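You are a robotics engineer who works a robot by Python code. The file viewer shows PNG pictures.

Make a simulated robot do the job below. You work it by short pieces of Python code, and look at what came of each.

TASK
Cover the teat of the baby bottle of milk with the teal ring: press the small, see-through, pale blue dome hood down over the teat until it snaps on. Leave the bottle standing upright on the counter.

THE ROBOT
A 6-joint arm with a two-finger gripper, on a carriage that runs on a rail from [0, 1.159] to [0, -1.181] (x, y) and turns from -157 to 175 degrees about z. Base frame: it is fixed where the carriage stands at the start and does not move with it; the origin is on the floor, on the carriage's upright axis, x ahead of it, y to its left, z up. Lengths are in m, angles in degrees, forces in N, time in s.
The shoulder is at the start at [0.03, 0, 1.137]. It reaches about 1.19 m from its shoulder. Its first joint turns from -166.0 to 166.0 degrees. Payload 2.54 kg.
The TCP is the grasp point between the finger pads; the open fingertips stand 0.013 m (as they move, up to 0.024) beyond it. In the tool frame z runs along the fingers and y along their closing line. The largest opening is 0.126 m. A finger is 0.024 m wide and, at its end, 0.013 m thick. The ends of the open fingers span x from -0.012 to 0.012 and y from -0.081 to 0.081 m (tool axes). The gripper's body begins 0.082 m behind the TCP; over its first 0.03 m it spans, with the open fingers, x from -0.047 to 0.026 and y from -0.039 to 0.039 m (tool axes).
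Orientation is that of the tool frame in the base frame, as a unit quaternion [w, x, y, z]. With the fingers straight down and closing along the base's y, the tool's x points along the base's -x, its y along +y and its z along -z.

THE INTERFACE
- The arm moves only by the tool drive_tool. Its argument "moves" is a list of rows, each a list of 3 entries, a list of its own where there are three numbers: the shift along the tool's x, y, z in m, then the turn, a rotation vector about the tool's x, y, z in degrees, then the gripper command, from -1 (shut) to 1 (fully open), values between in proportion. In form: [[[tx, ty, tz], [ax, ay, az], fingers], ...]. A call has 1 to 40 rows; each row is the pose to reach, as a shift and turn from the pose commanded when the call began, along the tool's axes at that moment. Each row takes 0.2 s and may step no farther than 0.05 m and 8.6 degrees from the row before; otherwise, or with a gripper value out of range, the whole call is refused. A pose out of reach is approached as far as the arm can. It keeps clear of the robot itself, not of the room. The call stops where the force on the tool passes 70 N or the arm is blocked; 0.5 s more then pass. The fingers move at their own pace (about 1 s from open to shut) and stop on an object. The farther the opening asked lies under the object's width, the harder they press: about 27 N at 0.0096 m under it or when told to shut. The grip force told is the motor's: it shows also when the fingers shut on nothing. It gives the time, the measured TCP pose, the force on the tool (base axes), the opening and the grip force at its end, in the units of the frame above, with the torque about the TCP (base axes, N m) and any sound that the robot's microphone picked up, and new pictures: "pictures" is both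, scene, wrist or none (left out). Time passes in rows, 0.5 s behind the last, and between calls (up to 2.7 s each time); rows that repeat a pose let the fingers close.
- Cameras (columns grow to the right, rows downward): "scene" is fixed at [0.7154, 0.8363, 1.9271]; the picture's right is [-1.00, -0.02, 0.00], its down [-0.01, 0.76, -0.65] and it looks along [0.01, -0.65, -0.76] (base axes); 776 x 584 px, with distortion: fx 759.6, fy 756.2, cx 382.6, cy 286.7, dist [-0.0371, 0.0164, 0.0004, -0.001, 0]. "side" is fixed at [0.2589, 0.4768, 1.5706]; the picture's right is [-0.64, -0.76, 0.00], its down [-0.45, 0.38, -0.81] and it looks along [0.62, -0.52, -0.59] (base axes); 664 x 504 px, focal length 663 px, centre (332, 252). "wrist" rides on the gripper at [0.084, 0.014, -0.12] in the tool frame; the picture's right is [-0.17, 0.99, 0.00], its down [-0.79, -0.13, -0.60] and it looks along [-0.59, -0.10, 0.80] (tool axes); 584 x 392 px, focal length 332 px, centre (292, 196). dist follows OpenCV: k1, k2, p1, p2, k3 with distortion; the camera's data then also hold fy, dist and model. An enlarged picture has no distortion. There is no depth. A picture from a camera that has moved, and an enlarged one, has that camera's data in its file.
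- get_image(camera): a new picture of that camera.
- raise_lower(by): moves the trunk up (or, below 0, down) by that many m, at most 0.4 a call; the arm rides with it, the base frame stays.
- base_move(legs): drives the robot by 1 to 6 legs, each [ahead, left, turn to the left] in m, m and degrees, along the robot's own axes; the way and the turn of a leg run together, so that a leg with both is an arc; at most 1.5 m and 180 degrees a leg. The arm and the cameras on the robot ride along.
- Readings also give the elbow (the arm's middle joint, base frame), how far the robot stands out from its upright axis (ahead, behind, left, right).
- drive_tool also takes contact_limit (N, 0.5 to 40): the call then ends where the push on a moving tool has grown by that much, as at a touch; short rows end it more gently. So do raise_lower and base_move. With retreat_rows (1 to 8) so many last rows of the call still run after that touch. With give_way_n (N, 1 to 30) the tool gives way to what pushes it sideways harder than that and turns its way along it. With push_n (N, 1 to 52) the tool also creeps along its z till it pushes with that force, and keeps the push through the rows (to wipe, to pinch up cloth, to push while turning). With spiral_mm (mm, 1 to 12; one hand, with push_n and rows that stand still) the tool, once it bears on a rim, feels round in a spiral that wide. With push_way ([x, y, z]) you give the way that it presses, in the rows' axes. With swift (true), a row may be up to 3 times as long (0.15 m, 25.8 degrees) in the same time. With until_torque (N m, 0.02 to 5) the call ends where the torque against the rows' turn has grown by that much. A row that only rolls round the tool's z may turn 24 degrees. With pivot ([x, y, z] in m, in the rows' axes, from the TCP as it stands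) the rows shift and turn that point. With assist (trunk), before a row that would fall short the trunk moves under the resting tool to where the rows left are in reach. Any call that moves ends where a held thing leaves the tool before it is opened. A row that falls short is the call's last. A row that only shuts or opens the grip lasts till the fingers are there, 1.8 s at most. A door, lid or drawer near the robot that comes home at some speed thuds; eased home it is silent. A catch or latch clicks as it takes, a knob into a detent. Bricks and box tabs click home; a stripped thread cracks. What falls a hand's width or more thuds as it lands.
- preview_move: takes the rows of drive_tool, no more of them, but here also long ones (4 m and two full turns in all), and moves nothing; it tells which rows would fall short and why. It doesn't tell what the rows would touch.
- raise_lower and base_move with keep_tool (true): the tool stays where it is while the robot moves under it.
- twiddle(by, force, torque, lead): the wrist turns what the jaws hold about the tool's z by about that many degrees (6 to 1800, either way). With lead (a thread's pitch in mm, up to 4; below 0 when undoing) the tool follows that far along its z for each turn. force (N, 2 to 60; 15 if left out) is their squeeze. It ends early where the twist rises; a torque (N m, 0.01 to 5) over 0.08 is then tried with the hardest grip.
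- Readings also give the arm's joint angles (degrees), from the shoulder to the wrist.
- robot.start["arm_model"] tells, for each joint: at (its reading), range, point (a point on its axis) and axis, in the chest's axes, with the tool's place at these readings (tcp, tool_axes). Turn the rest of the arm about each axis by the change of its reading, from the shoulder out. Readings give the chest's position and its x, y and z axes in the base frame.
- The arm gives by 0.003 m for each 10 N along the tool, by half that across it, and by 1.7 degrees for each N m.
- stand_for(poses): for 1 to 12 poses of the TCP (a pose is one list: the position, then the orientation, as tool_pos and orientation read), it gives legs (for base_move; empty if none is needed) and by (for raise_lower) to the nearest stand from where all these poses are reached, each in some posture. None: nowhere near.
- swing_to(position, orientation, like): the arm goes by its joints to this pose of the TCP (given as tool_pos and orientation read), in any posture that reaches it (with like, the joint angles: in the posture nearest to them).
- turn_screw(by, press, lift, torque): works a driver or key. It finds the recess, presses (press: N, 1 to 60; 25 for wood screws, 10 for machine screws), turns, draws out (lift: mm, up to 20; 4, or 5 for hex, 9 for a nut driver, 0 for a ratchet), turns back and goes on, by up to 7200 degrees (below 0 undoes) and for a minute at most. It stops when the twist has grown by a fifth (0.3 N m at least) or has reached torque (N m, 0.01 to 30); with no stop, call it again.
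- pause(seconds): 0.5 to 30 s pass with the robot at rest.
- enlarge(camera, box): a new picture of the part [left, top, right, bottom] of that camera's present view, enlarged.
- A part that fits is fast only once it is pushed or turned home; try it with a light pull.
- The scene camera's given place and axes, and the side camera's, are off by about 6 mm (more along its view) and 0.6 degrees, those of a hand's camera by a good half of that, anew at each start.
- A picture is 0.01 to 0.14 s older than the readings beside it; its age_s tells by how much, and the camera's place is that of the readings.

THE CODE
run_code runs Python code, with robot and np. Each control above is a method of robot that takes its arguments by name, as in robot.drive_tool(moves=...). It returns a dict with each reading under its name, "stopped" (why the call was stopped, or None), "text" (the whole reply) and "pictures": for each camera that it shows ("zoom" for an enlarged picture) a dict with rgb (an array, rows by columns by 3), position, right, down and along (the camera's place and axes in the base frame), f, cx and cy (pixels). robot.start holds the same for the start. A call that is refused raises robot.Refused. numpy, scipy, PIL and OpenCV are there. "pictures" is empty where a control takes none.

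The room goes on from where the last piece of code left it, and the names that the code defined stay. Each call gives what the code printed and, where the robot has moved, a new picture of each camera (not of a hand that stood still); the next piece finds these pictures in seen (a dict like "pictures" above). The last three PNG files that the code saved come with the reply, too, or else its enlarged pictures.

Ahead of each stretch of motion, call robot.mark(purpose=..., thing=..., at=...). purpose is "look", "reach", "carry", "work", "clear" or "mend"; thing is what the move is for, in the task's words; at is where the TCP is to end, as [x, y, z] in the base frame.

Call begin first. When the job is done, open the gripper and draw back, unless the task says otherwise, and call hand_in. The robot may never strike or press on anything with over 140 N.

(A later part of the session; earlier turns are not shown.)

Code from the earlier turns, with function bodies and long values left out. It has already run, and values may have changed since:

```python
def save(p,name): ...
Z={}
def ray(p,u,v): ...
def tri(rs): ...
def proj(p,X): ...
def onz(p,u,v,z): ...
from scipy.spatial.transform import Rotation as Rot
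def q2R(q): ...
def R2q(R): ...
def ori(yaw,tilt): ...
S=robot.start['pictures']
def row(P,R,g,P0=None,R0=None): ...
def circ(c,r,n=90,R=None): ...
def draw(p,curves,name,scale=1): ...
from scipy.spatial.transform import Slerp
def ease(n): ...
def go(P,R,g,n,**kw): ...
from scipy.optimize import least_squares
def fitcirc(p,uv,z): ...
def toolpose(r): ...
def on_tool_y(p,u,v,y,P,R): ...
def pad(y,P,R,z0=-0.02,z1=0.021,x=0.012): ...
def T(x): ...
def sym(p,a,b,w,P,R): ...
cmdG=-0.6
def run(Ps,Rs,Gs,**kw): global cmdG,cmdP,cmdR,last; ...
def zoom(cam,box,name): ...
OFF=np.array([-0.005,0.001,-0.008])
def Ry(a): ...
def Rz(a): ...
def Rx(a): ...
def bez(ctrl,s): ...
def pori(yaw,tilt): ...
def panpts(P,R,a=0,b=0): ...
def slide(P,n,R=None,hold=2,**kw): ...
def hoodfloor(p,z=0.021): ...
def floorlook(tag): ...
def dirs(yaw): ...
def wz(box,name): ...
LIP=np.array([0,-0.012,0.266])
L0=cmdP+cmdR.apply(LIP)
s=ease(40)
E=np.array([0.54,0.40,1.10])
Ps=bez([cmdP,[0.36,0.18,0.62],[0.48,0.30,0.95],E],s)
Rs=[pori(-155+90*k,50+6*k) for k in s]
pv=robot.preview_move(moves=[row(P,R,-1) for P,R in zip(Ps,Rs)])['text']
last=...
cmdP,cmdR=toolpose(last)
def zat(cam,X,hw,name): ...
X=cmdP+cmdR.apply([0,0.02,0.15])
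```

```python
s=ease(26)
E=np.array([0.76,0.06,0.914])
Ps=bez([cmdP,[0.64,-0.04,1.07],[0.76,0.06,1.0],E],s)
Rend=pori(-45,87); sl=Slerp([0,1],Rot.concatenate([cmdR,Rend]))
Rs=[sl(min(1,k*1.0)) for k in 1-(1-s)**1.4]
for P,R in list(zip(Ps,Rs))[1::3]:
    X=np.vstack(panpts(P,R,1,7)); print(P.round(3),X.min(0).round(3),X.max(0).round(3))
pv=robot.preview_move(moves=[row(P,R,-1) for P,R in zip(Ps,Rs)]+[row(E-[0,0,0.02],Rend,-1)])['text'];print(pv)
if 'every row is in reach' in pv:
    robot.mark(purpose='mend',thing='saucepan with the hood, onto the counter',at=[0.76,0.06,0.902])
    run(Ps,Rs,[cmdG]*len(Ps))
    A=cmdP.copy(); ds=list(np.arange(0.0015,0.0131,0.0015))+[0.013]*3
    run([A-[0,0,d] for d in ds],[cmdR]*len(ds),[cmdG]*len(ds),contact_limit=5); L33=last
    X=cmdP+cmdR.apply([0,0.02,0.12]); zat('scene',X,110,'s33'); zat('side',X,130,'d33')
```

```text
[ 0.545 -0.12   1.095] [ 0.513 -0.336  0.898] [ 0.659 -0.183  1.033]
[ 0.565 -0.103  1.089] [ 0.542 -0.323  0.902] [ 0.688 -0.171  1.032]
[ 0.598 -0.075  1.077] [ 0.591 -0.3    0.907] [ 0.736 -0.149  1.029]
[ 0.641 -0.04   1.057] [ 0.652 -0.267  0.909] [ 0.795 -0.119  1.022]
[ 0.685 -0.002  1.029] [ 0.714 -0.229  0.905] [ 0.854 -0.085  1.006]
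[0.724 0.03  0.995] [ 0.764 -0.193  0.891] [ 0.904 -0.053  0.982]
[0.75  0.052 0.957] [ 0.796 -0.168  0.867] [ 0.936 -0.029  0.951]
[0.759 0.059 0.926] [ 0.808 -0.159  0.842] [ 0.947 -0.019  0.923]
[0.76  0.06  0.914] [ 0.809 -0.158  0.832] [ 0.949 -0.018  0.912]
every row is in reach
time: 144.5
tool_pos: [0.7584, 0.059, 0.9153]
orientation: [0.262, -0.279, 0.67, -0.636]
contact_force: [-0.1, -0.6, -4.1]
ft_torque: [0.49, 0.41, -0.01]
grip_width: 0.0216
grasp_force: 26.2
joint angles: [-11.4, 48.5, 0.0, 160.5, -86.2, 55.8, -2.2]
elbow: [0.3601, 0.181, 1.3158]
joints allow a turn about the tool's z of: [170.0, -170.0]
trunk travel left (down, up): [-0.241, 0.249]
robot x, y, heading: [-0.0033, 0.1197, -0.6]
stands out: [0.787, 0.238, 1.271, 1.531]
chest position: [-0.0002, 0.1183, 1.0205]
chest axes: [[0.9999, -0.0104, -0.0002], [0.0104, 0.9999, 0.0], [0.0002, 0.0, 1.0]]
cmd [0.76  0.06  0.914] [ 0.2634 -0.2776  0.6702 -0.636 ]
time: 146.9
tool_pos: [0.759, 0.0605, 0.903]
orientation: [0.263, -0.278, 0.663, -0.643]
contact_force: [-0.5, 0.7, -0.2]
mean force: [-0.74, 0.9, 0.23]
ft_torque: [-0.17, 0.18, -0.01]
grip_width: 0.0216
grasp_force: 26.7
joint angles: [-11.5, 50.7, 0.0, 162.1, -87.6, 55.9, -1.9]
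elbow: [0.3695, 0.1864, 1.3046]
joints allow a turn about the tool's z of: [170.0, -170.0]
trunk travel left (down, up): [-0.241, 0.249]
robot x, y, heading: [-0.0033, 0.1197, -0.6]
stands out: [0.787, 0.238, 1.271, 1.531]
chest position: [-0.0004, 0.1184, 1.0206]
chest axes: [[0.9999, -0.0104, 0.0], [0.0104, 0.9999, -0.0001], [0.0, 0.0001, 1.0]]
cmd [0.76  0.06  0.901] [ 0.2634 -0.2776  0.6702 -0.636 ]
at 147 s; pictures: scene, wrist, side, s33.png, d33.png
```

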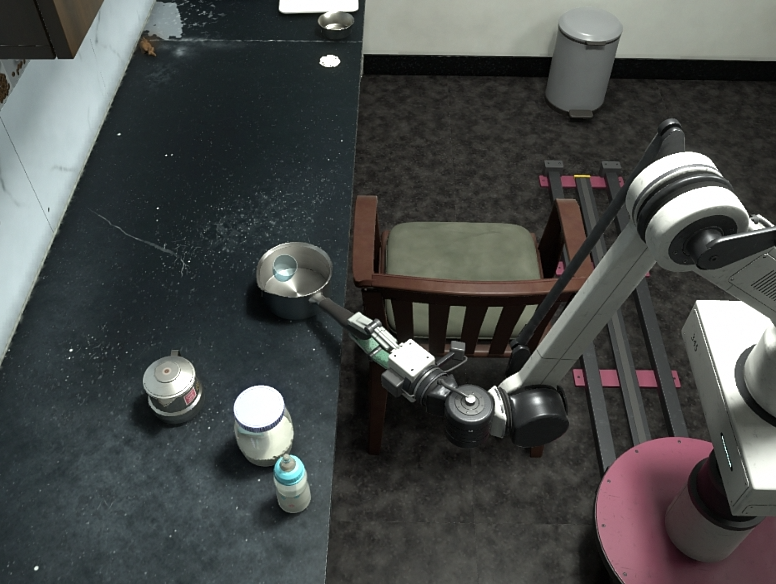

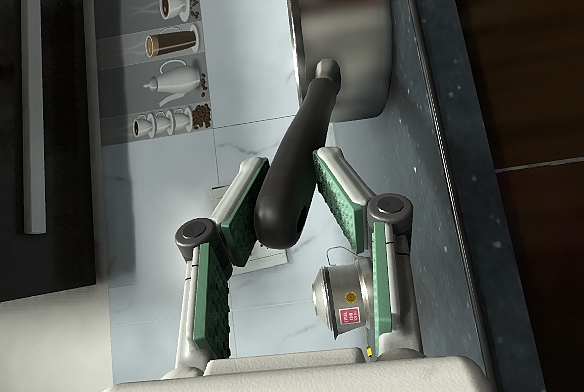

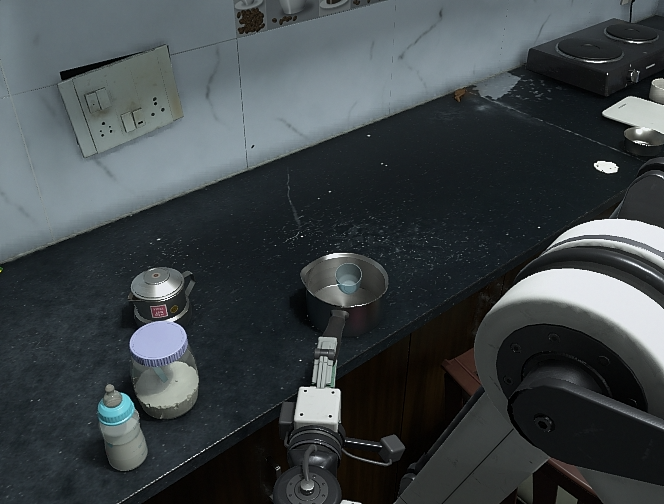

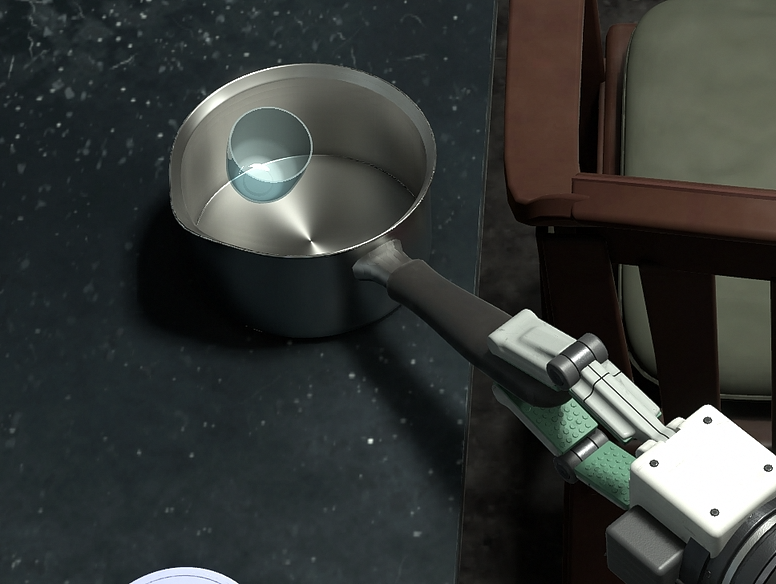

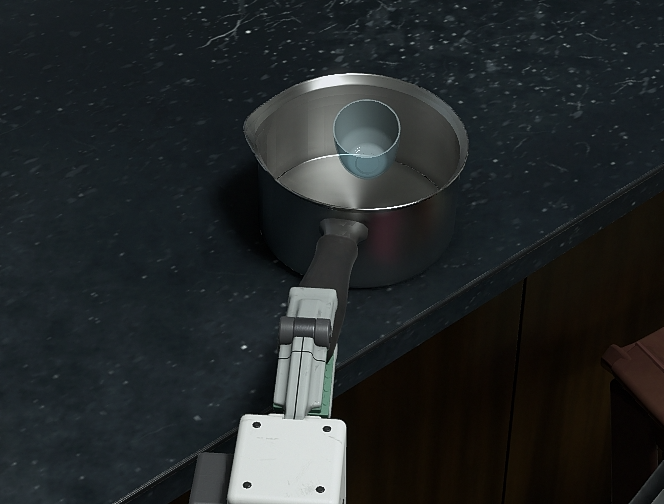

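```python
pc,e=tri([ray(Z['s33'],311,241),ray(Z['d33'],357,221)]); print('pan bottom centre~',pc,e)
hr_,e=tri([ray(Z['s33'],269,144),ray(Z['d33'],367,127)]); print('hood rim',hr_,e)
pr,e=tri([ray(Z['s33'],303,160),ray(Z['d33'],357,141)]); print('pan rim',pr,e)
PanC=pr+OFF; HR=hr_+OFF; d=HR-PanC; yaw1=np.degrees(np.arctan2(d[1],d[0])); print(d,yaw1,np.hypot(*d[:2]))
HandleP,HandleR=toolpose(L33)
f1,l1=dirs(yaw1); Rg1=ori(yaw1,18)
tip=HR+[0,0,-0.011]-0.002*f1; G1=tip-Rg1.apply([0,0,0.018]); pre=G1-Rg1.apply([0,0,0.06])
A=cmdP.copy(); fh,lh=dirs(-50)
Ps=[A]*4+[A-fh*x+np.array([0,0,0.25*x]) for x in (0.004,0.015,0.032,0.052,0.072)]
Rs=[cmdR]*9; Gs=[-0.62,-0.45,-0.25,-0.05]+[0.0]*5
s=ease(24); B0=Ps[-1]
Ps2=bez([B0,B0-fh*0.04+[0,0,0.04],B0+[0,0,0.2],pre+[-0.03,0.04,0.13],pre],s)
sl=Slerp([0,1],Rot.concatenate([cmdR,Rg1])); kk=np.clip((np.arange(1,25)-3)/19,0,1); kk=0.5*(kk+kk*kk*(3-2*kk))
Ps+=Ps2; Rs+=[sl(k) for k in kk]; Gs+=list(np.linspace(0,-0.14,24))
for P,R in list(zip(Ps,Rs))[9::2]: print(P.round(3),'cam',(P+R.apply([0.09,0.014,-0.125])).round(3),'wrist',(P+R.apply([0,0,-0.2357])).round(3))
print(max(np.degrees((a.inv()*b).magnitude()) for a,b in zip(Rs,Rs[1:])))
pv=robot.preview_move(moves=[row(P,R,-1) for P,R in zip(Ps,Rs)]+[row(G1,Rg1,0),row([PanC[0],PanC[1],0.866],ori(-85,-20),0)])['text'];print(pv)
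```

```text
pan bottom centre~ [ 0.89425817 -0.0891919   0.83427609] [np.float64(0.0028), np.float64(0.0028)]
hood rim [ 0.91453762 -0.11368579  0.887118  ] [np.float64(0.0011), np.float64(0.0011)]
pan rim [ 0.89228512 -0.08598908  0.90396475] [np.float64(0.0021), np.float64(0.0021)]
[ 0.0222525  -0.02769671 -0.01684675] -51.22040076485542 0.03552859996510631
[0.713 0.116 0.92 ] cam [0.561 0.141 0.913] wrist [0.546 0.283 0.933]
[0.708 0.122 0.932] cam [0.556 0.147 0.925] wrist [0.542 0.288 0.945]
[0.706 0.124 0.959] cam [0.556 0.161 0.952] wrist [0.552 0.3   0.986]
[0.714 0.116 0.996] cam [0.569 0.169 0.99 ] wrist [0.577 0.301 1.045]
[0.736 0.091 1.029] cam [0.598 0.163 1.029] wrist [0.619 0.281 1.108]
[0.768 0.054 1.048] cam [0.641 0.143 1.058] wrist [0.673 0.239 1.159]
[0.804 0.013 1.048] cam [0.69  0.116 1.072] wrist [0.729 0.184 1.192]
[ 0.837 -0.025  1.032] cam [0.737 0.086 1.074] wrist [0.777 0.123 1.206]
[ 0.863 -0.055  1.007] cam [0.775 0.058 1.066] wrist [0.812 0.064 1.204]
[ 0.88  -0.076  0.98 ] cam [0.803 0.036 1.054] wrist [0.834 0.015 1.193]
[ 0.889 -0.087  0.957] cam [0.82  0.02  1.043] wrist [ 0.844 -0.021  1.178]
[ 0.893 -0.092  0.944] cam [0.826 0.014 1.035] wrist [ 0.847 -0.035  1.168]
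7.370347526276736
every row is in reach
at 147 s; pictures: scene, wrist, side
```

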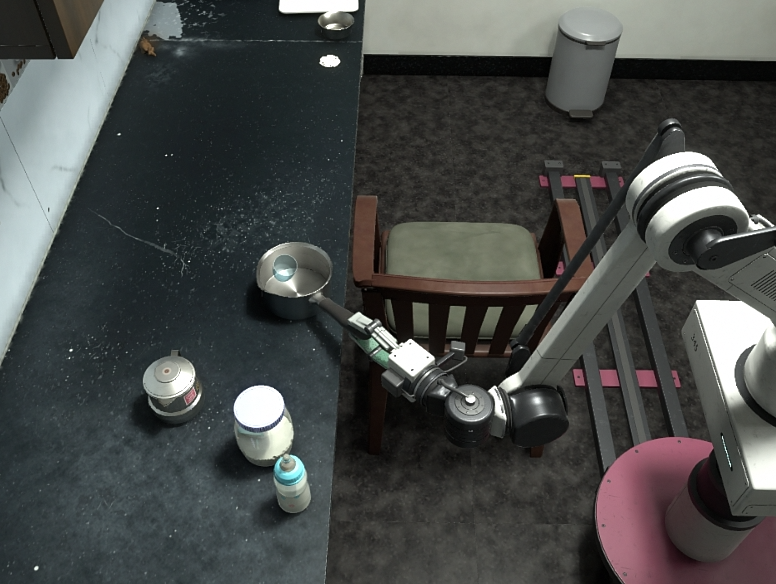

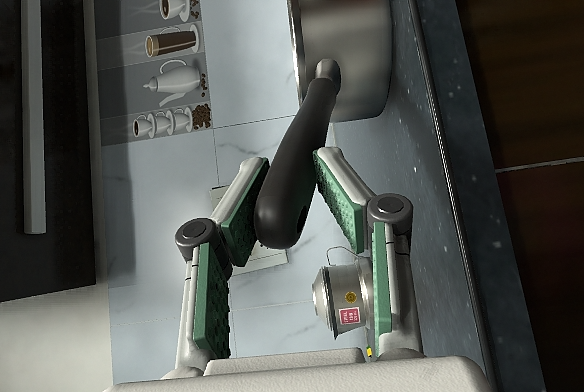

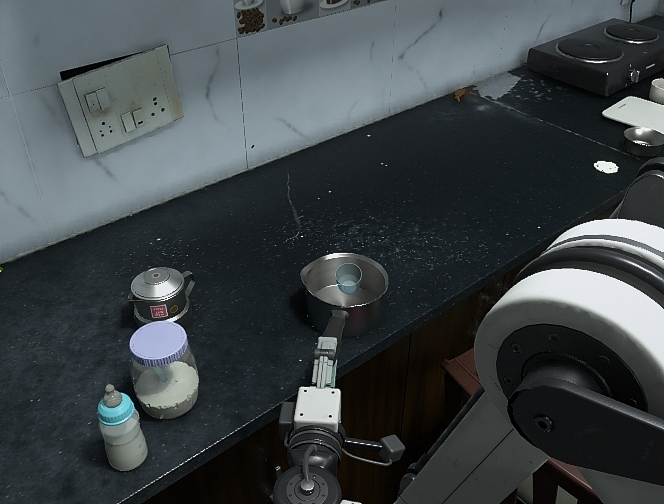

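```python
robot.mark(purpose='mend',thing='upside-down hood in the saucepan',at=G1.round(4).tolist())
run(Ps,Rs,Gs); L34=last
zat('scene',HR+[0,0,0.02],70,'s34'); zat('side',HR+[0,0,0.02],80,'d34'); zoom('wrist',[130,20,460,242],'w34')
```

```text
time: 155.0
tool_pos: [0.8921, -0.0916, 0.9437]
orientation: [0.142, 0.424, 0.891, -0.069]
contact_force: [0.0, 0.5, -0.3]
ft_torque: [-0.01, -0.01, 0.01]
grip_width: 0.0533
grasp_force: 0.1
joint angles: [10.0, 50.0, 0.0, 109.9, -12.1, 76.4, 41.7]
elbow: [0.3672, 0.0571, 1.3069]
joints allow a turn about the tool's z of: [130.0, -210.0]
trunk travel left (down, up): [-0.241, 0.249]
robot x, y, heading: [-0.0033, 0.1197, -0.6]
stands out: [0.937, 0.238, 1.271, 1.531]
chest position: [-0.0004, 0.1183, 1.0206]
chest axes: [[0.9999, -0.0105, 0.0], [0.0105, 0.9999, 0.0], [0.0, 0.0, 1.0]]
cmd [ 0.8932 -0.0923  0.9423] [ 0.1411  0.4269  0.8907 -0.0676]
at 155 s; pictures: scene, wrist, side, s34.png, d34.png, w34.png
```

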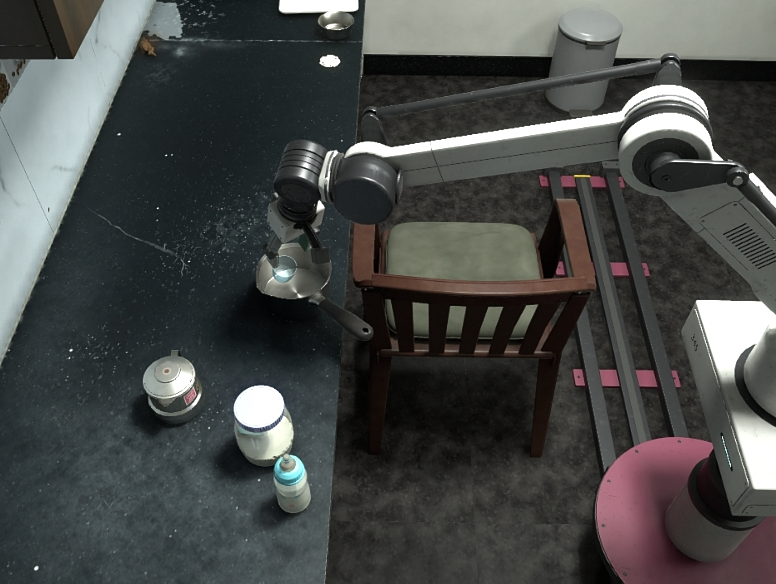

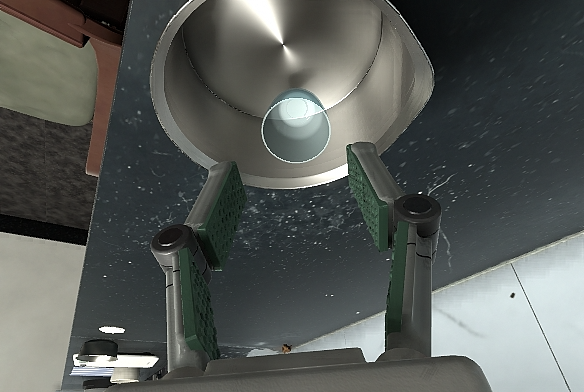

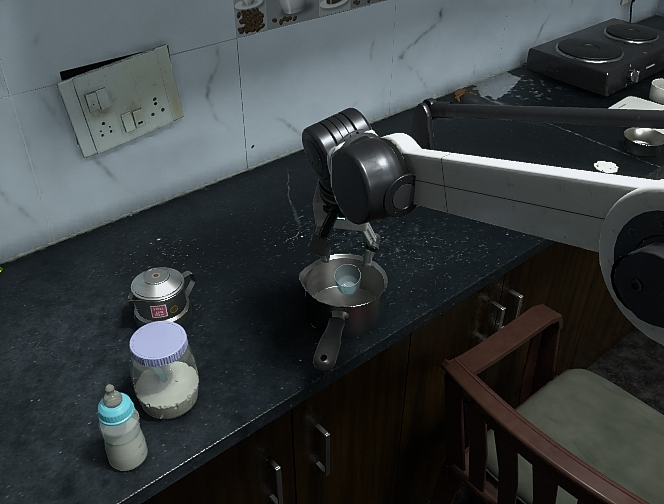

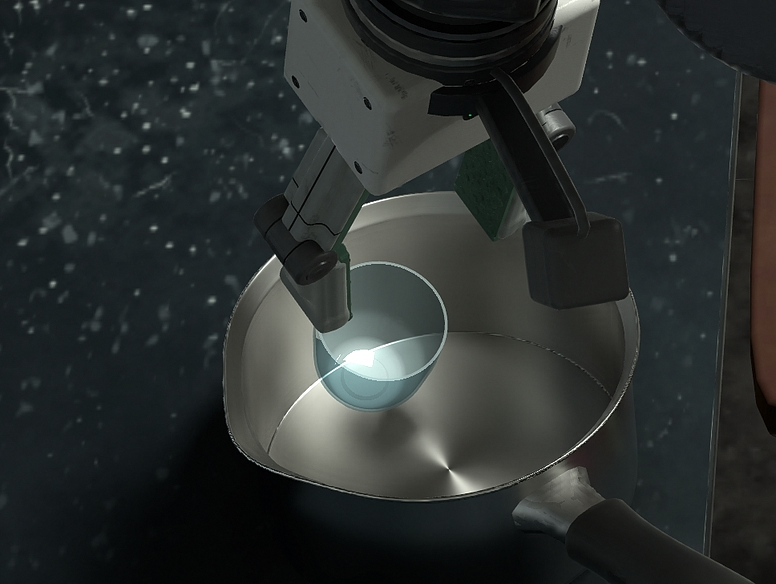

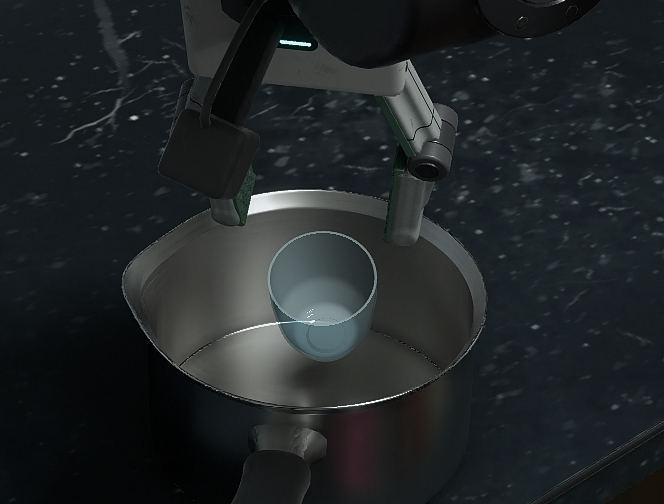

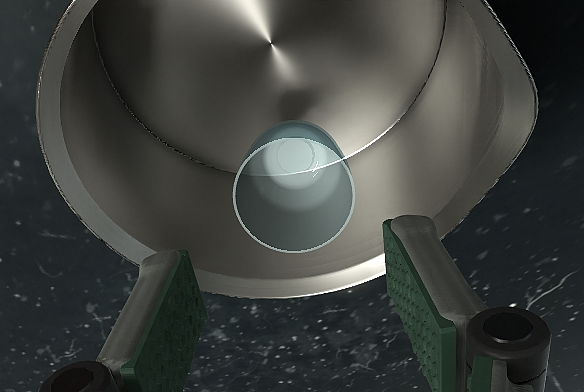

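```python
P34,R34=toolpose(L34)
def fit3d(p,uv,r,c0,n0):
    rs=[ray(p,u,v) for u,v in uv]; n0=np.array(n0,float); a=np.cross(n0,[0.3,0.5,0.2]); a/=np.linalg.norm(a); b=np.cross(n0,a)
    def nn(x): n=n0+x[3]*a+x[4]*b; return n/np.linalg.norm(n)
    def f(x):
        n=nn(x); return [np.linalg.norm(o+d*((x[:3]-o)@n)/(d@n)-x[:3])-r for o,d in rs]+[x[3]*2e-4,x[4]*2e-4]
    s=least_squares(f,[*c0,0,0]); return s.x[:3],nn(s.x),np.abs(s.fun).max()
c,n,e=fit3d(Z['w34'],[(233,196),(355,195),(294,137),(294,253),(251,155),(337,154),(251,236),(337,236)],0.0222,HR,[0,0,1]); print(c,n,e)
x,e=tri([ray(Z['s34'],380.5,321.5),ray(Z['d34'],322.5,278)]); print('fixed rim',x,e)
x2,e=tri([ray(Z['s34'],365,380),ray(Z['d34'],325,338)]); print('fixed top',x2,e)
pcx,e=tri([ray(Z['s34'],434,347),ray(Z['d34'],310,301)]); print('pan rim',pcx,e)
xt,e=tri([ray(Z['s34'],352,318),ray(Z['d34'],245,225)]); print('L tip near',R34.inv().apply(xt-P34),e)
print('hood in tool: wrist',R34.inv().apply(c-P34),'fixed',R34.inv().apply(x-P34))
print(sym(Z['w34'],(187,250),(384,221),0.0266,P34,R34))
print('pan centre wrist',onz(Z['w34'],272,43,0.825),'hood top',onz(Z['w34'],294,155,0.829))
```

```text
[ 0.9139711  -0.11621743  0.87565787] [-0.23301687  0.30802216  0.92240202] 0.00011571441691883219
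fixed rim [ 0.91521904 -0.11215098  0.88467072] [np.float64(0.0013), np.float64(0.0013)]
fixed top [ 0.92618115 -0.12423911  0.84040817] [np.float64(0.0017), np.float64(0.0017)]
pan rim [ 0.89321964 -0.08641863  0.89984278] [np.float64(0.0019), np.float64(0.0019)]
L tip near [0.00459449 0.03106125 0.01193365] [np.float64(0.0012), np.float64(0.0012)]
hood in tool: wrist [-0.01002729  0.0016321   0.07490583] fixed [-0.01059045  0.00514138  0.06559495]
(array([0.0012]), array([ 0.0081, -0.0254,  0.0158]), array([0.0001, 0.    ]))
pan centre wrist [ 0.89383641 -0.09265589  0.825     ] hood top [ 0.92588398 -0.13129852  0.829     ]
at 155 s; pictures: none, as the robot has not moved
```

```python
def gw(w): return (w+0.001)/0.063-1
Gt=cmdP+cmdR.apply([0.0005,0.0005,0.066])+0.5*(P34-cmdP)
s=ease(9); A=cmdP.copy()
run([A+(Gt-A)*k for k in s],[cmdR]*9,[gw(0.050)]*9,contact_limit=3)
zat('side',HR,70,'d35'); zoom('wrist',[160,90,430,271],'w35'); L35=last
```

```text
time: 158.2
tool_pos: [0.906, -0.1074, 0.8833]
orientation: [0.142, 0.425, 0.892, -0.069]
contact_force: [0.6, -0.5, -1.2]
ft_torque: [-0.03, 0.0, 0.0]
grip_width: 0.0501
grasp_force: 0.0
joint angles: [10.9, 55.7, 0.0, 113.8, -11.9, 76.2, 40.8]
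elbow: [0.3903, 0.0453, 1.271]
joints allow a turn about the tool's z of: [130.0, -210.0]
trunk travel left (down, up): [-0.241, 0.249]
robot x, y, heading: [-0.0033, 0.1196, -0.6]
stands out: [0.949, 0.238, 1.271, 1.531]
chest position: [-0.0004, 0.1183, 1.0205]
chest axes: [[0.9999, -0.0104, 0.0], [0.0104, 0.9999, 0.0], [0.0, 0.0, 1.0]]
cmd [ 0.9055 -0.1072  0.8801] [ 0.1411  0.4269  0.8907 -0.0676]
at 158 s; pictures: scene, wrist, side, d35.png, w35.png
```

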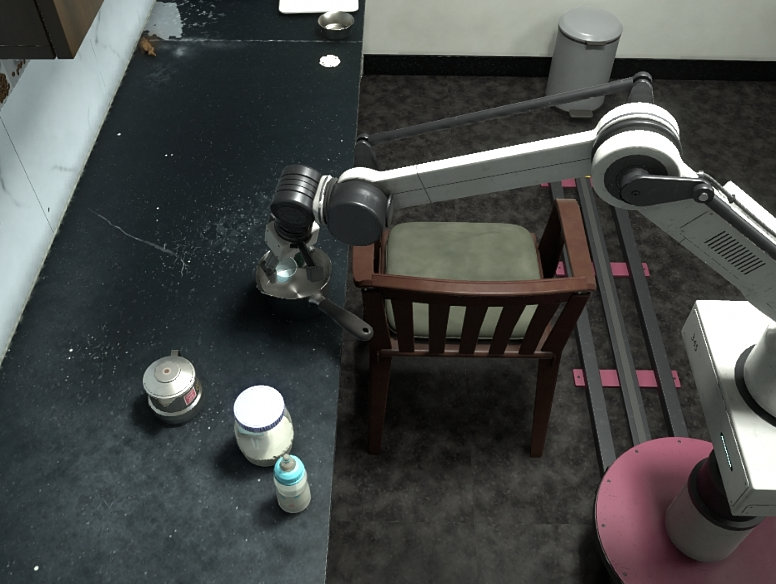

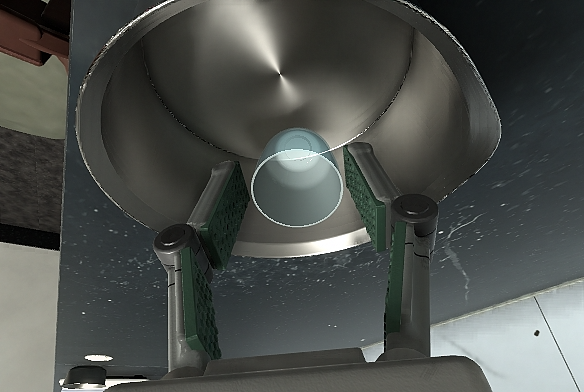

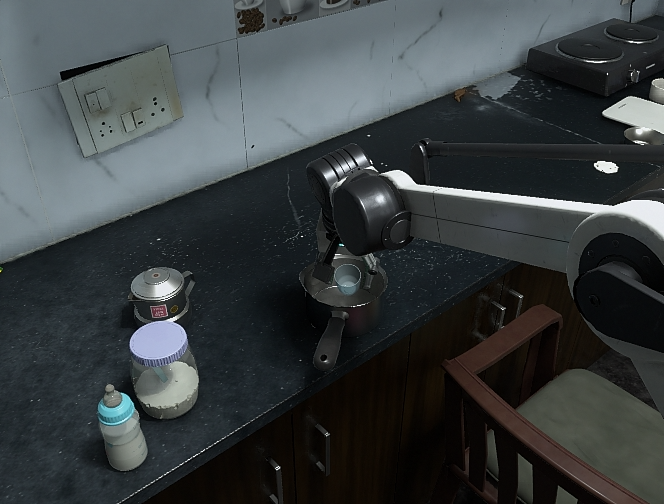

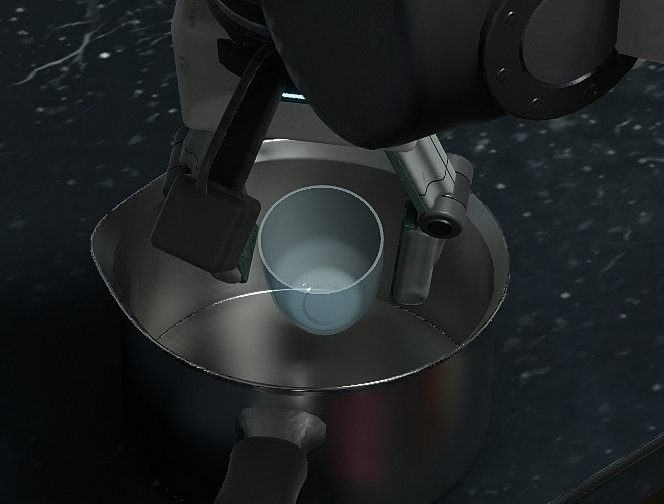

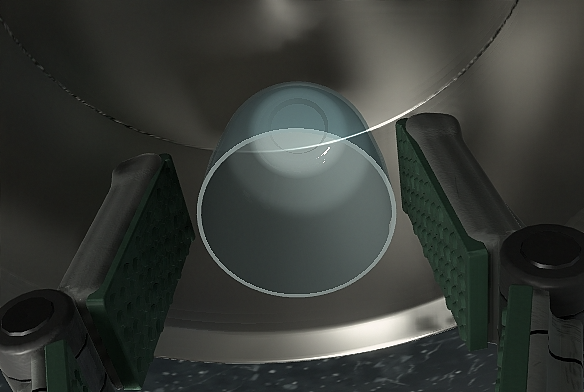

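```python
P,R=toolpose(L35)
c,n,e=fit3d(Z['w35'],[(197,210),(397,212),(296,127),(296,298),(226,152),(368,152),(226,271),(368,272)],0.0222,HR,[0,0,1]); ct=R.inv().apply(c-P); print(c,n,e,ct)
dz=float(np.clip(ct[2]-0.008,0,0.007)); print(dz)
A=cmdP.copy(); Bq=A+cmdR.apply([0,0.0005,dz])
run([(A+Bq)/2,Bq,Bq,Bq,Bq,Bq],[cmdR]*6,[gw(w) for w in (0.05,0.05,0.05,0.0455,0.0412,0.0412)],contact_limit=4)
zat('side',HR,70,'d36'); zoom('wrist',[160,90,430,271],'w36'); L36=last
```

```text
[ 0.91358713 -0.11500388  0.8762272 ] [-0.24640506  0.29615065  0.92281057] 0.0001448135996186331 [-0.00794957  0.00112302  0.01004745]
0.002047449621863144
time: 159.7
tool_pos: [0.9058, -0.1078, 0.8802]
orientation: [0.143, 0.424, 0.892, -0.069]
contact_force: [-0.2, 0.1, -0.2]
mean force: [-0.23, 0.08, 0.32]
ft_torque: [0.01, 0.0, -0.03]
grip_width: 0.0452
grasp_force: 12.1
joint angles: [10.9, 55.8, 0.0, 114.0, -11.9, 76.1, 40.8]
elbow: [0.3903, 0.0453, 1.271]
joints allow a turn about the tool's z of: [130.0, -210.0]
trunk travel left (down, up): [-0.241, 0.249]
robot x, y, heading: [-0.0033, 0.1197, -0.6]
stands out: [0.947, 0.238, 1.271, 1.531]
chest position: [-0.0004, 0.1184, 1.0205]
chest axes: [[0.9999, -0.0104, 0.0], [0.0104, 0.9999, 0.0], [0.0, 0.0, 1.0]]
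cmd [ 0.9063 -0.1074  0.8781] [ 0.1411  0.4269  0.8907 -0.0676]
at 160 s; pictures: scene, wrist, side, d36.png, w36.png
```

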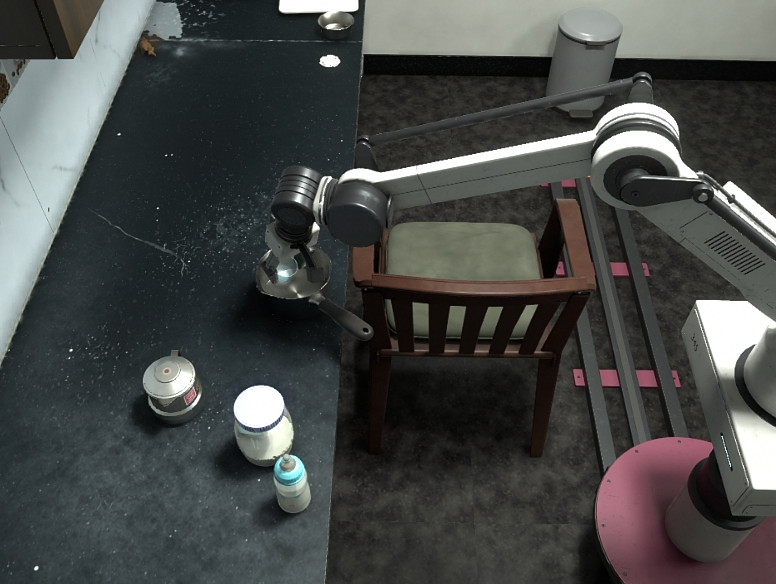

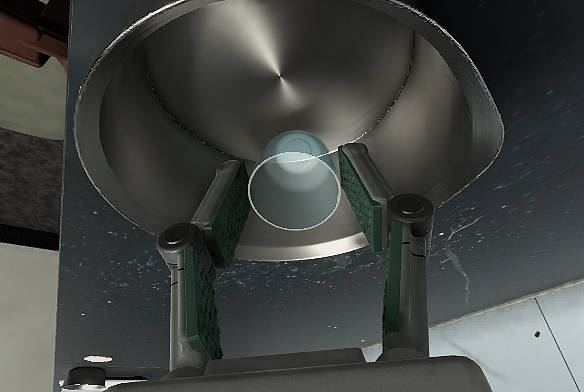

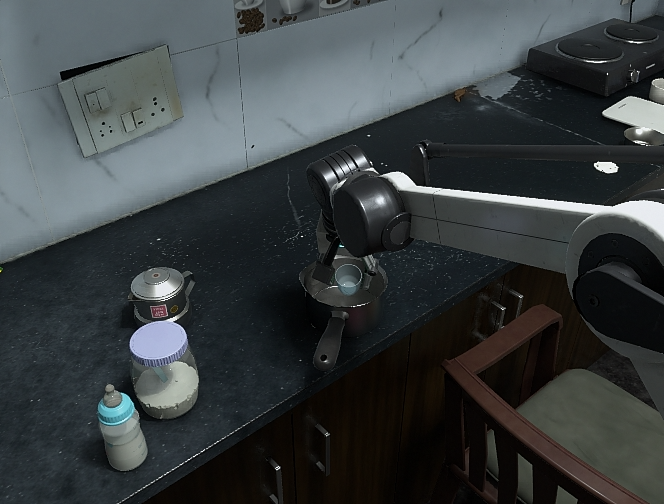

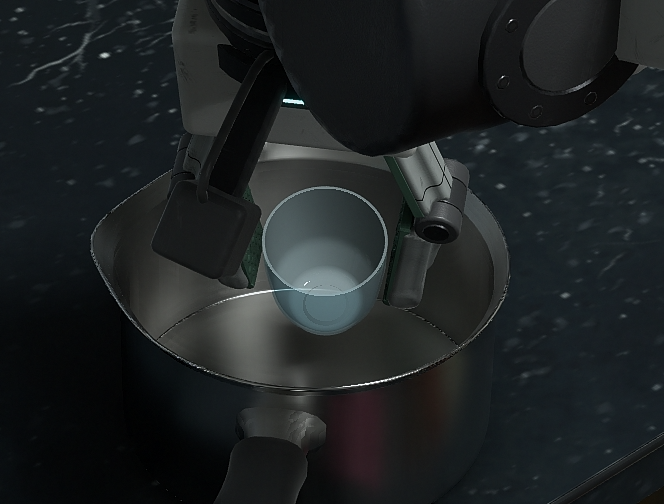

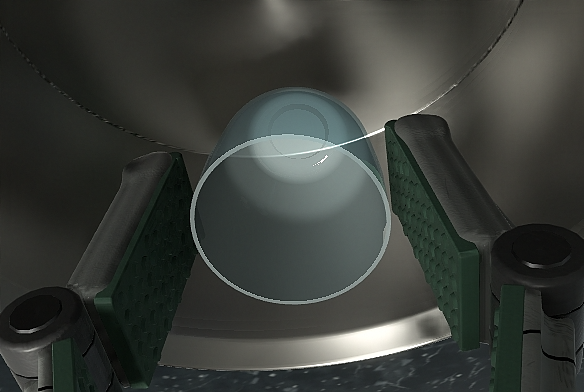

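```python
P,R=toolpose(L36); dP=cmdP-P
PanW=np.array([0.8935,-0.092,0.826])
TOP=np.array([-0.012,0.001,0.0553])
T0=P+R.apply(TOP); f2,l2=dirs(-86); T1=PanW+0.033*f2+[0,0,0.010]
print(T0,T1)
s=ease(12); Ps=[];Rs=[]
for k in s:
    Rk=ori(yaw1+(-86-yaw1)*k,18+15*k)
    Tk=T0+(T1-T0)*k+np.array([0,0,0.006])*np.sin(np.pi*k)**0.6*(k<0.999)
    Ps.append(Tk-Rk.apply(TOP)+0.5*dP);Rs.append(Rk)
for P_,R_ in list(zip(Ps,Rs))[1::2]:
    K=P_+R_.apply([[x-0.004,y,z] for x in(-0.016,0.016) for y in (-0.046,0.048) for z in (-0.035,)]+[[x-0.004,y,0.015] for x in(-0.012,0.012) for y in (-0.035,0.037)])
    print(np.hypot(*(K-PanW)[:,:2].T).round(3),(P_+R_.apply([0.105,0.014,-0.12])).round(3))
run(Ps,Rs,[cmdG]*12,contact_limit=3); L37=last
zat('side',HR,70,'d37'); zoom('wrist',[160,90,430,271],'w37'); zat('scene',HR+[-0.02,0.04,0.0],70,'s37')
```

```text
[ 0.92463829 -0.12950761  0.83144563] [ 0.89580196 -0.12491961  0.836     ]
[0.052 0.055 0.046 0.049 0.051 0.053 0.038 0.041] [0.834 0.014 0.961]
[0.047 0.053 0.046 0.051 0.046 0.05  0.035 0.04 ] [0.842 0.029 0.956]
[0.045 0.051 0.049 0.055 0.041 0.046 0.033 0.039] [0.857 0.046 0.947]
[0.045 0.049 0.054 0.057 0.039 0.043 0.034 0.038] [0.875 0.06  0.934]
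[0.047 0.048 0.058 0.059 0.038 0.04  0.036 0.037] [0.89  0.067 0.924]
[0.048 0.048 0.059 0.06  0.038 0.039 0.036 0.037] [0.896 0.069 0.918]
time: 162.6
tool_pos: [0.8915, -0.0846, 0.8776]
orientation: [0.208, 0.653, 0.701, -0.196]
contact_force: [-0.8, 0.8, 0.4]
ft_torque: [-0.03, 0.0, 0.03]
grip_width: 0.0452
grasp_force: 11.7
joint angles: [4.4, 59.1, 0.0, 115.2, -32.9, 85.3, 82.4]
elbow: [0.4104, 0.0842, 1.252]
joints allow a turn about the tool's z of: [90.0, -250.0]
trunk travel left (down, up): [-0.241, 0.249]
robot x, y, heading: [-0.0033, 0.1197, -0.6]
stands out: [0.944, 0.238, 1.271, 1.531]
chest position: [-0.0003, 0.1184, 1.0205]
chest axes: [[0.9999, -0.0104, -0.0001], [0.0104, 0.9999, 0.0], [0.0001, 0.0, 1.0]]
cmd [ 0.8922 -0.0847  0.8748] [ 0.2077  0.6539  0.7012 -0.1937]
at 163 s; pictures: scene, wrist, side, d37.png, w37.png, s37.png
```

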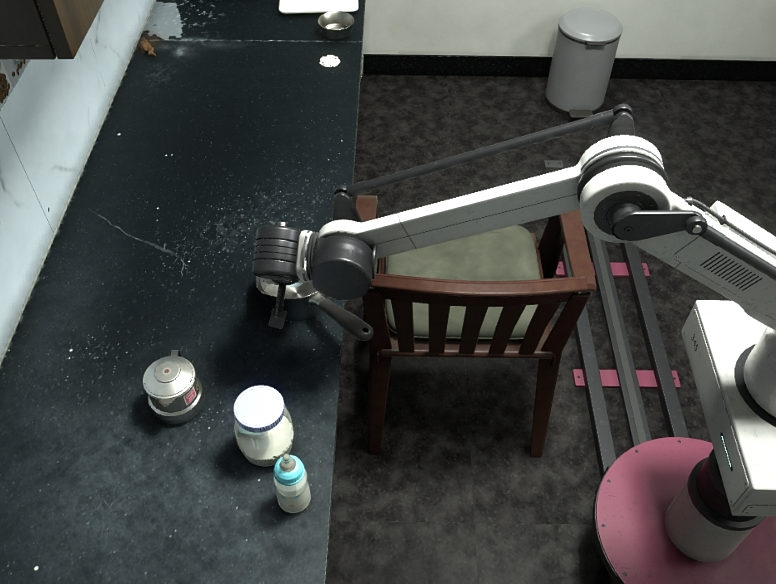

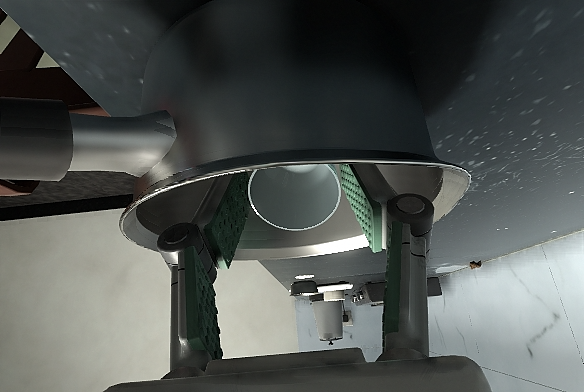

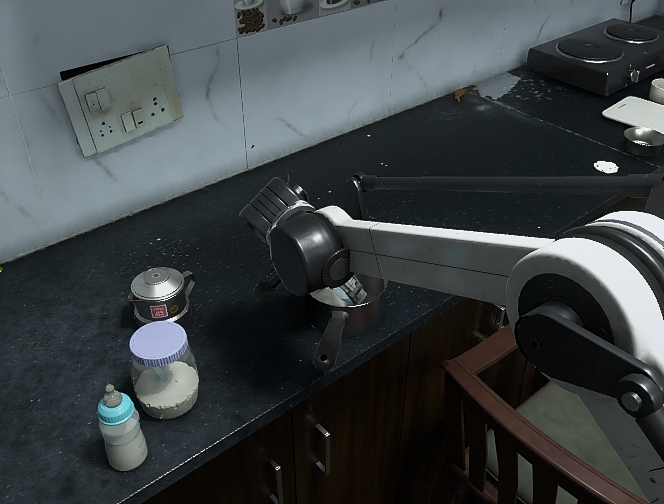

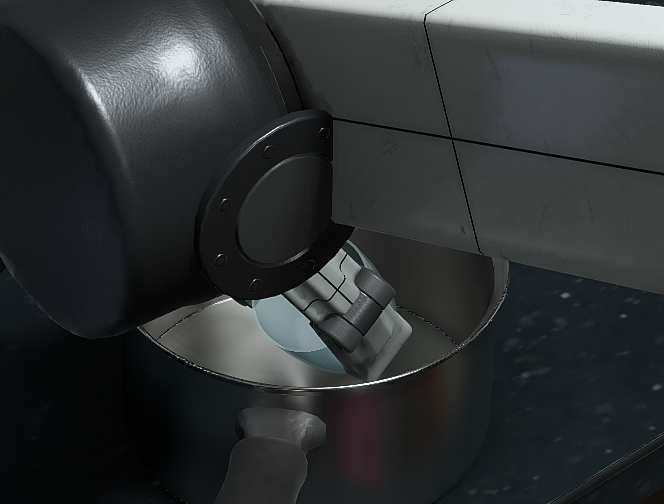

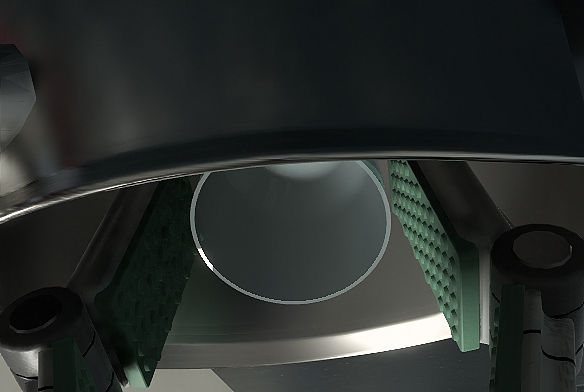

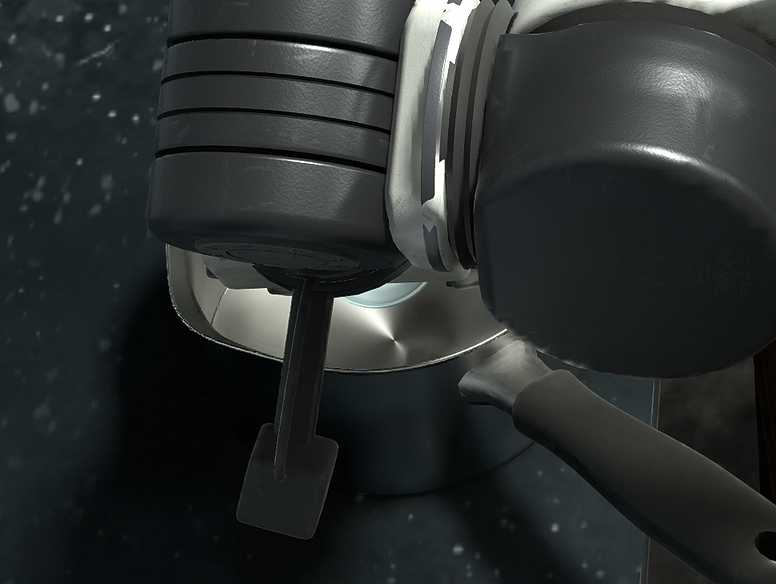

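```python
TIP=np.array([-0.004,0.001,0.0165])
A=cmdP.copy(); A1=A-[0,0,0.003]
Ps=[A-[0,0,0.002],A1,A1,A1,A1,A1]; Rs=[cmdR]*6; Gs=[cmdG,cmdG,cmdG,gw(0.047),gw(0.051),gw(0.051)]
T0=A1+cmdR.apply(TIP); T1=PanW-0.010*f2+[0,0,0.036]
for k in ease(12):
    Rk=ori(-86,33-45*k); Ps.append(T0+(T1-T0)*k-Rk.apply(TIP)); Rs.append(Rk); Gs.append(gw(0.051+0.004*k))
pv=robot.preview_move(moves=[row(P,R,-1) for P,R in zip(Ps,Rs)])['text'];print(pv)
if 'every row is in reach' in pv:
    run(Ps,Rs,Gs); L38=last
    zat('side',PanW+[0,0,0.06],70,'d38'); zoom('wrist',[160,70,430,251],'w38'); zat('scene',PanW+[0,0,0.06],65,'s38')
```

```text
every row is in reach
time: 167.6
tool_pos: [0.8921, -0.0816, 0.8801]
orientation: [-0.077, 0.678, 0.728, 0.071]
contact_force: [-0.2, -0.2, -0.4]
ft_torque: [-0.01, -0.01, -0.01]
grip_width: 0.0533
grasp_force: 0.0
joint angles: [15.5, 63.9, 0.0, 104.9, 11.3, 94.1, 70.3]
elbow: [0.4171, 0.0064, 1.2136]
joints allow a turn about the tool's z of: [100.0, -240.0]
trunk travel left (down, up): [-0.241, 0.249]
robot x, y, heading: [-0.0033, 0.1196, -0.6]
stands out: [0.948, 0.238, 1.271, 1.531]
chest position: [-0.0004, 0.1183, 1.0205]
chest axes: [[0.9999, -0.0105, 0.0], [0.0105, 0.9999, 0.0], [0.0, 0.0, 1.0]]
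cmd [ 0.8918 -0.0816  0.879 ] [-0.0764  0.6783  0.7273  0.0713]
at 168 s; pictures: scene, wrist, side, d38.png, w38.png, s38.png
```

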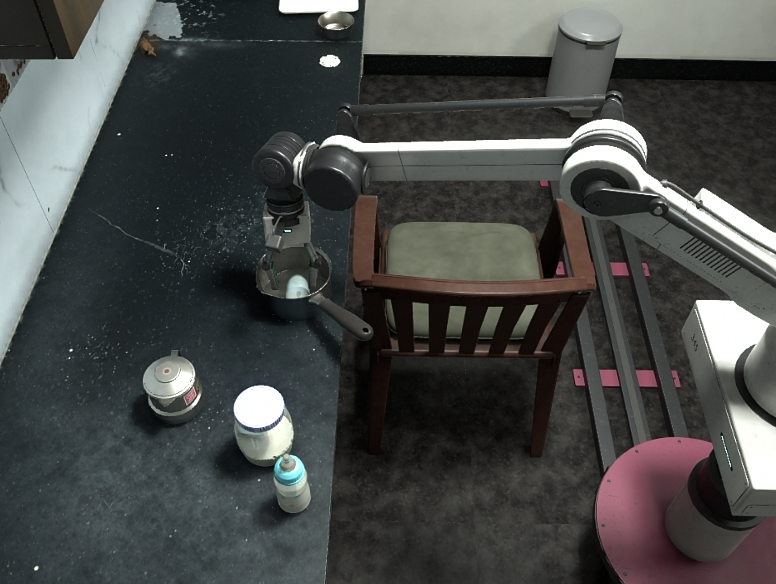

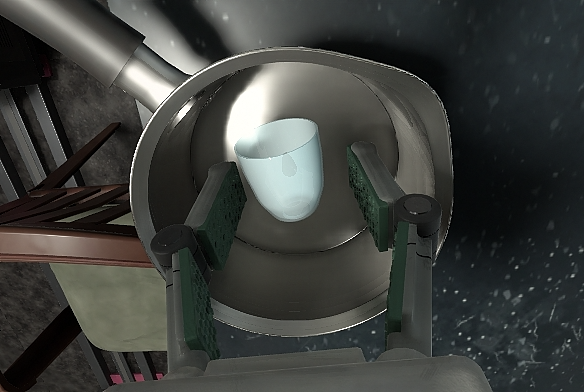

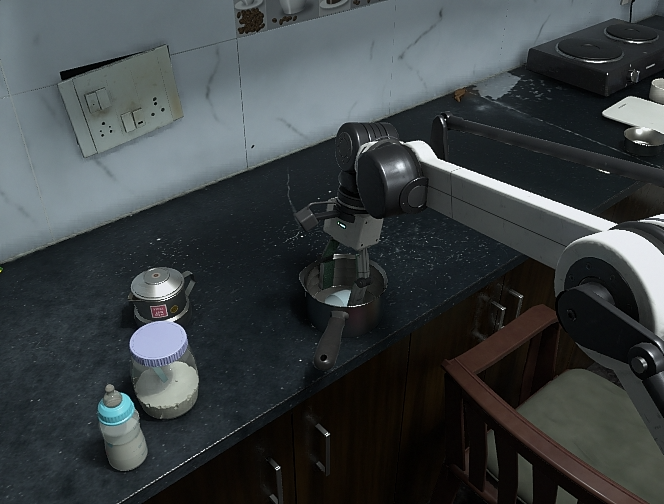

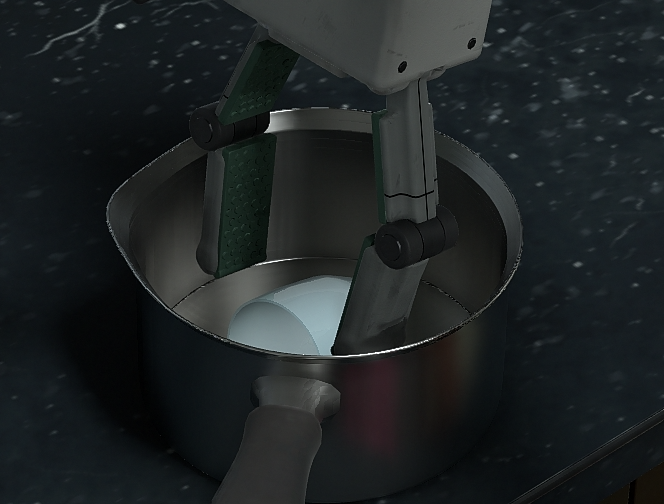

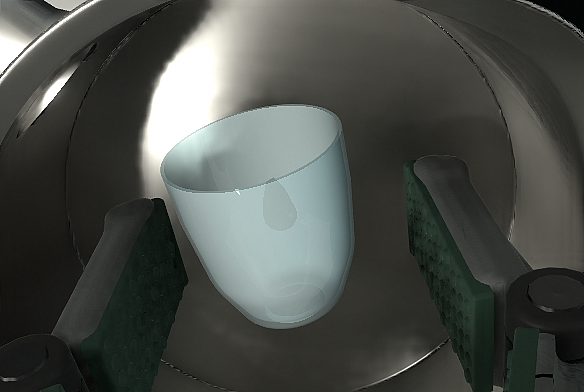

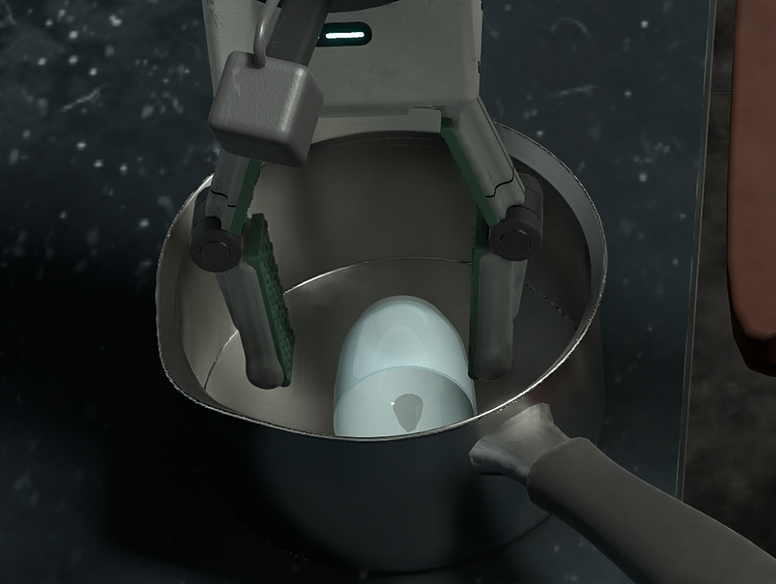

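```python
zoom('wrist',[205,108,365,230],'w39'); p=Z['w39']
P38,R38=toolpose(L38)
c,n,e=fit3d(Z['w38'],[(160,172),(342,121),(290,104),(210,193),(240,111),(190,137),(270,183),(320,158),(322,108),(175,188)],0.0222,PanW+[0,0.02,0.025],[0,1,0.15])
print(c,n,e,'tool',R38.inv().apply(c-P38),R38.inv().apply(n))
prof=[(0,0.0222),(0.008,0.0222),(0.02,0.0212),(0.03,0.0198),(0.04,0.0168),(0.0465,0.013),(0.0485,0.008)]
def hoodcurves(c,axis):
    Q=Rot.align_vectors([axis],[[0,0,1]])[0]; return [circ(np.asarray(c)+h*np.asarray(axis),r,R=Q) for h,r in prof]
draw(p,hoodcurves(c,-n),'o1.png',2)
print('yaw',np.degrees(np.arctan2(-n[1],-n[0])),'incline',np.degrees(np.arcsin(n[2])))
```

```text
[ 0.88282541 -0.06652961  0.84667207] [-0.14166929  0.97222139  0.18632062] 0.0009417314615403211 tool [ 0.00838466 -0.00814433  0.03597122] [ 0.99713993 -0.07233678  0.02189383]
yaw -81.70937555963901 incline 10.738136951671777
at 168 s; pictures: w39.png, o1.png
```

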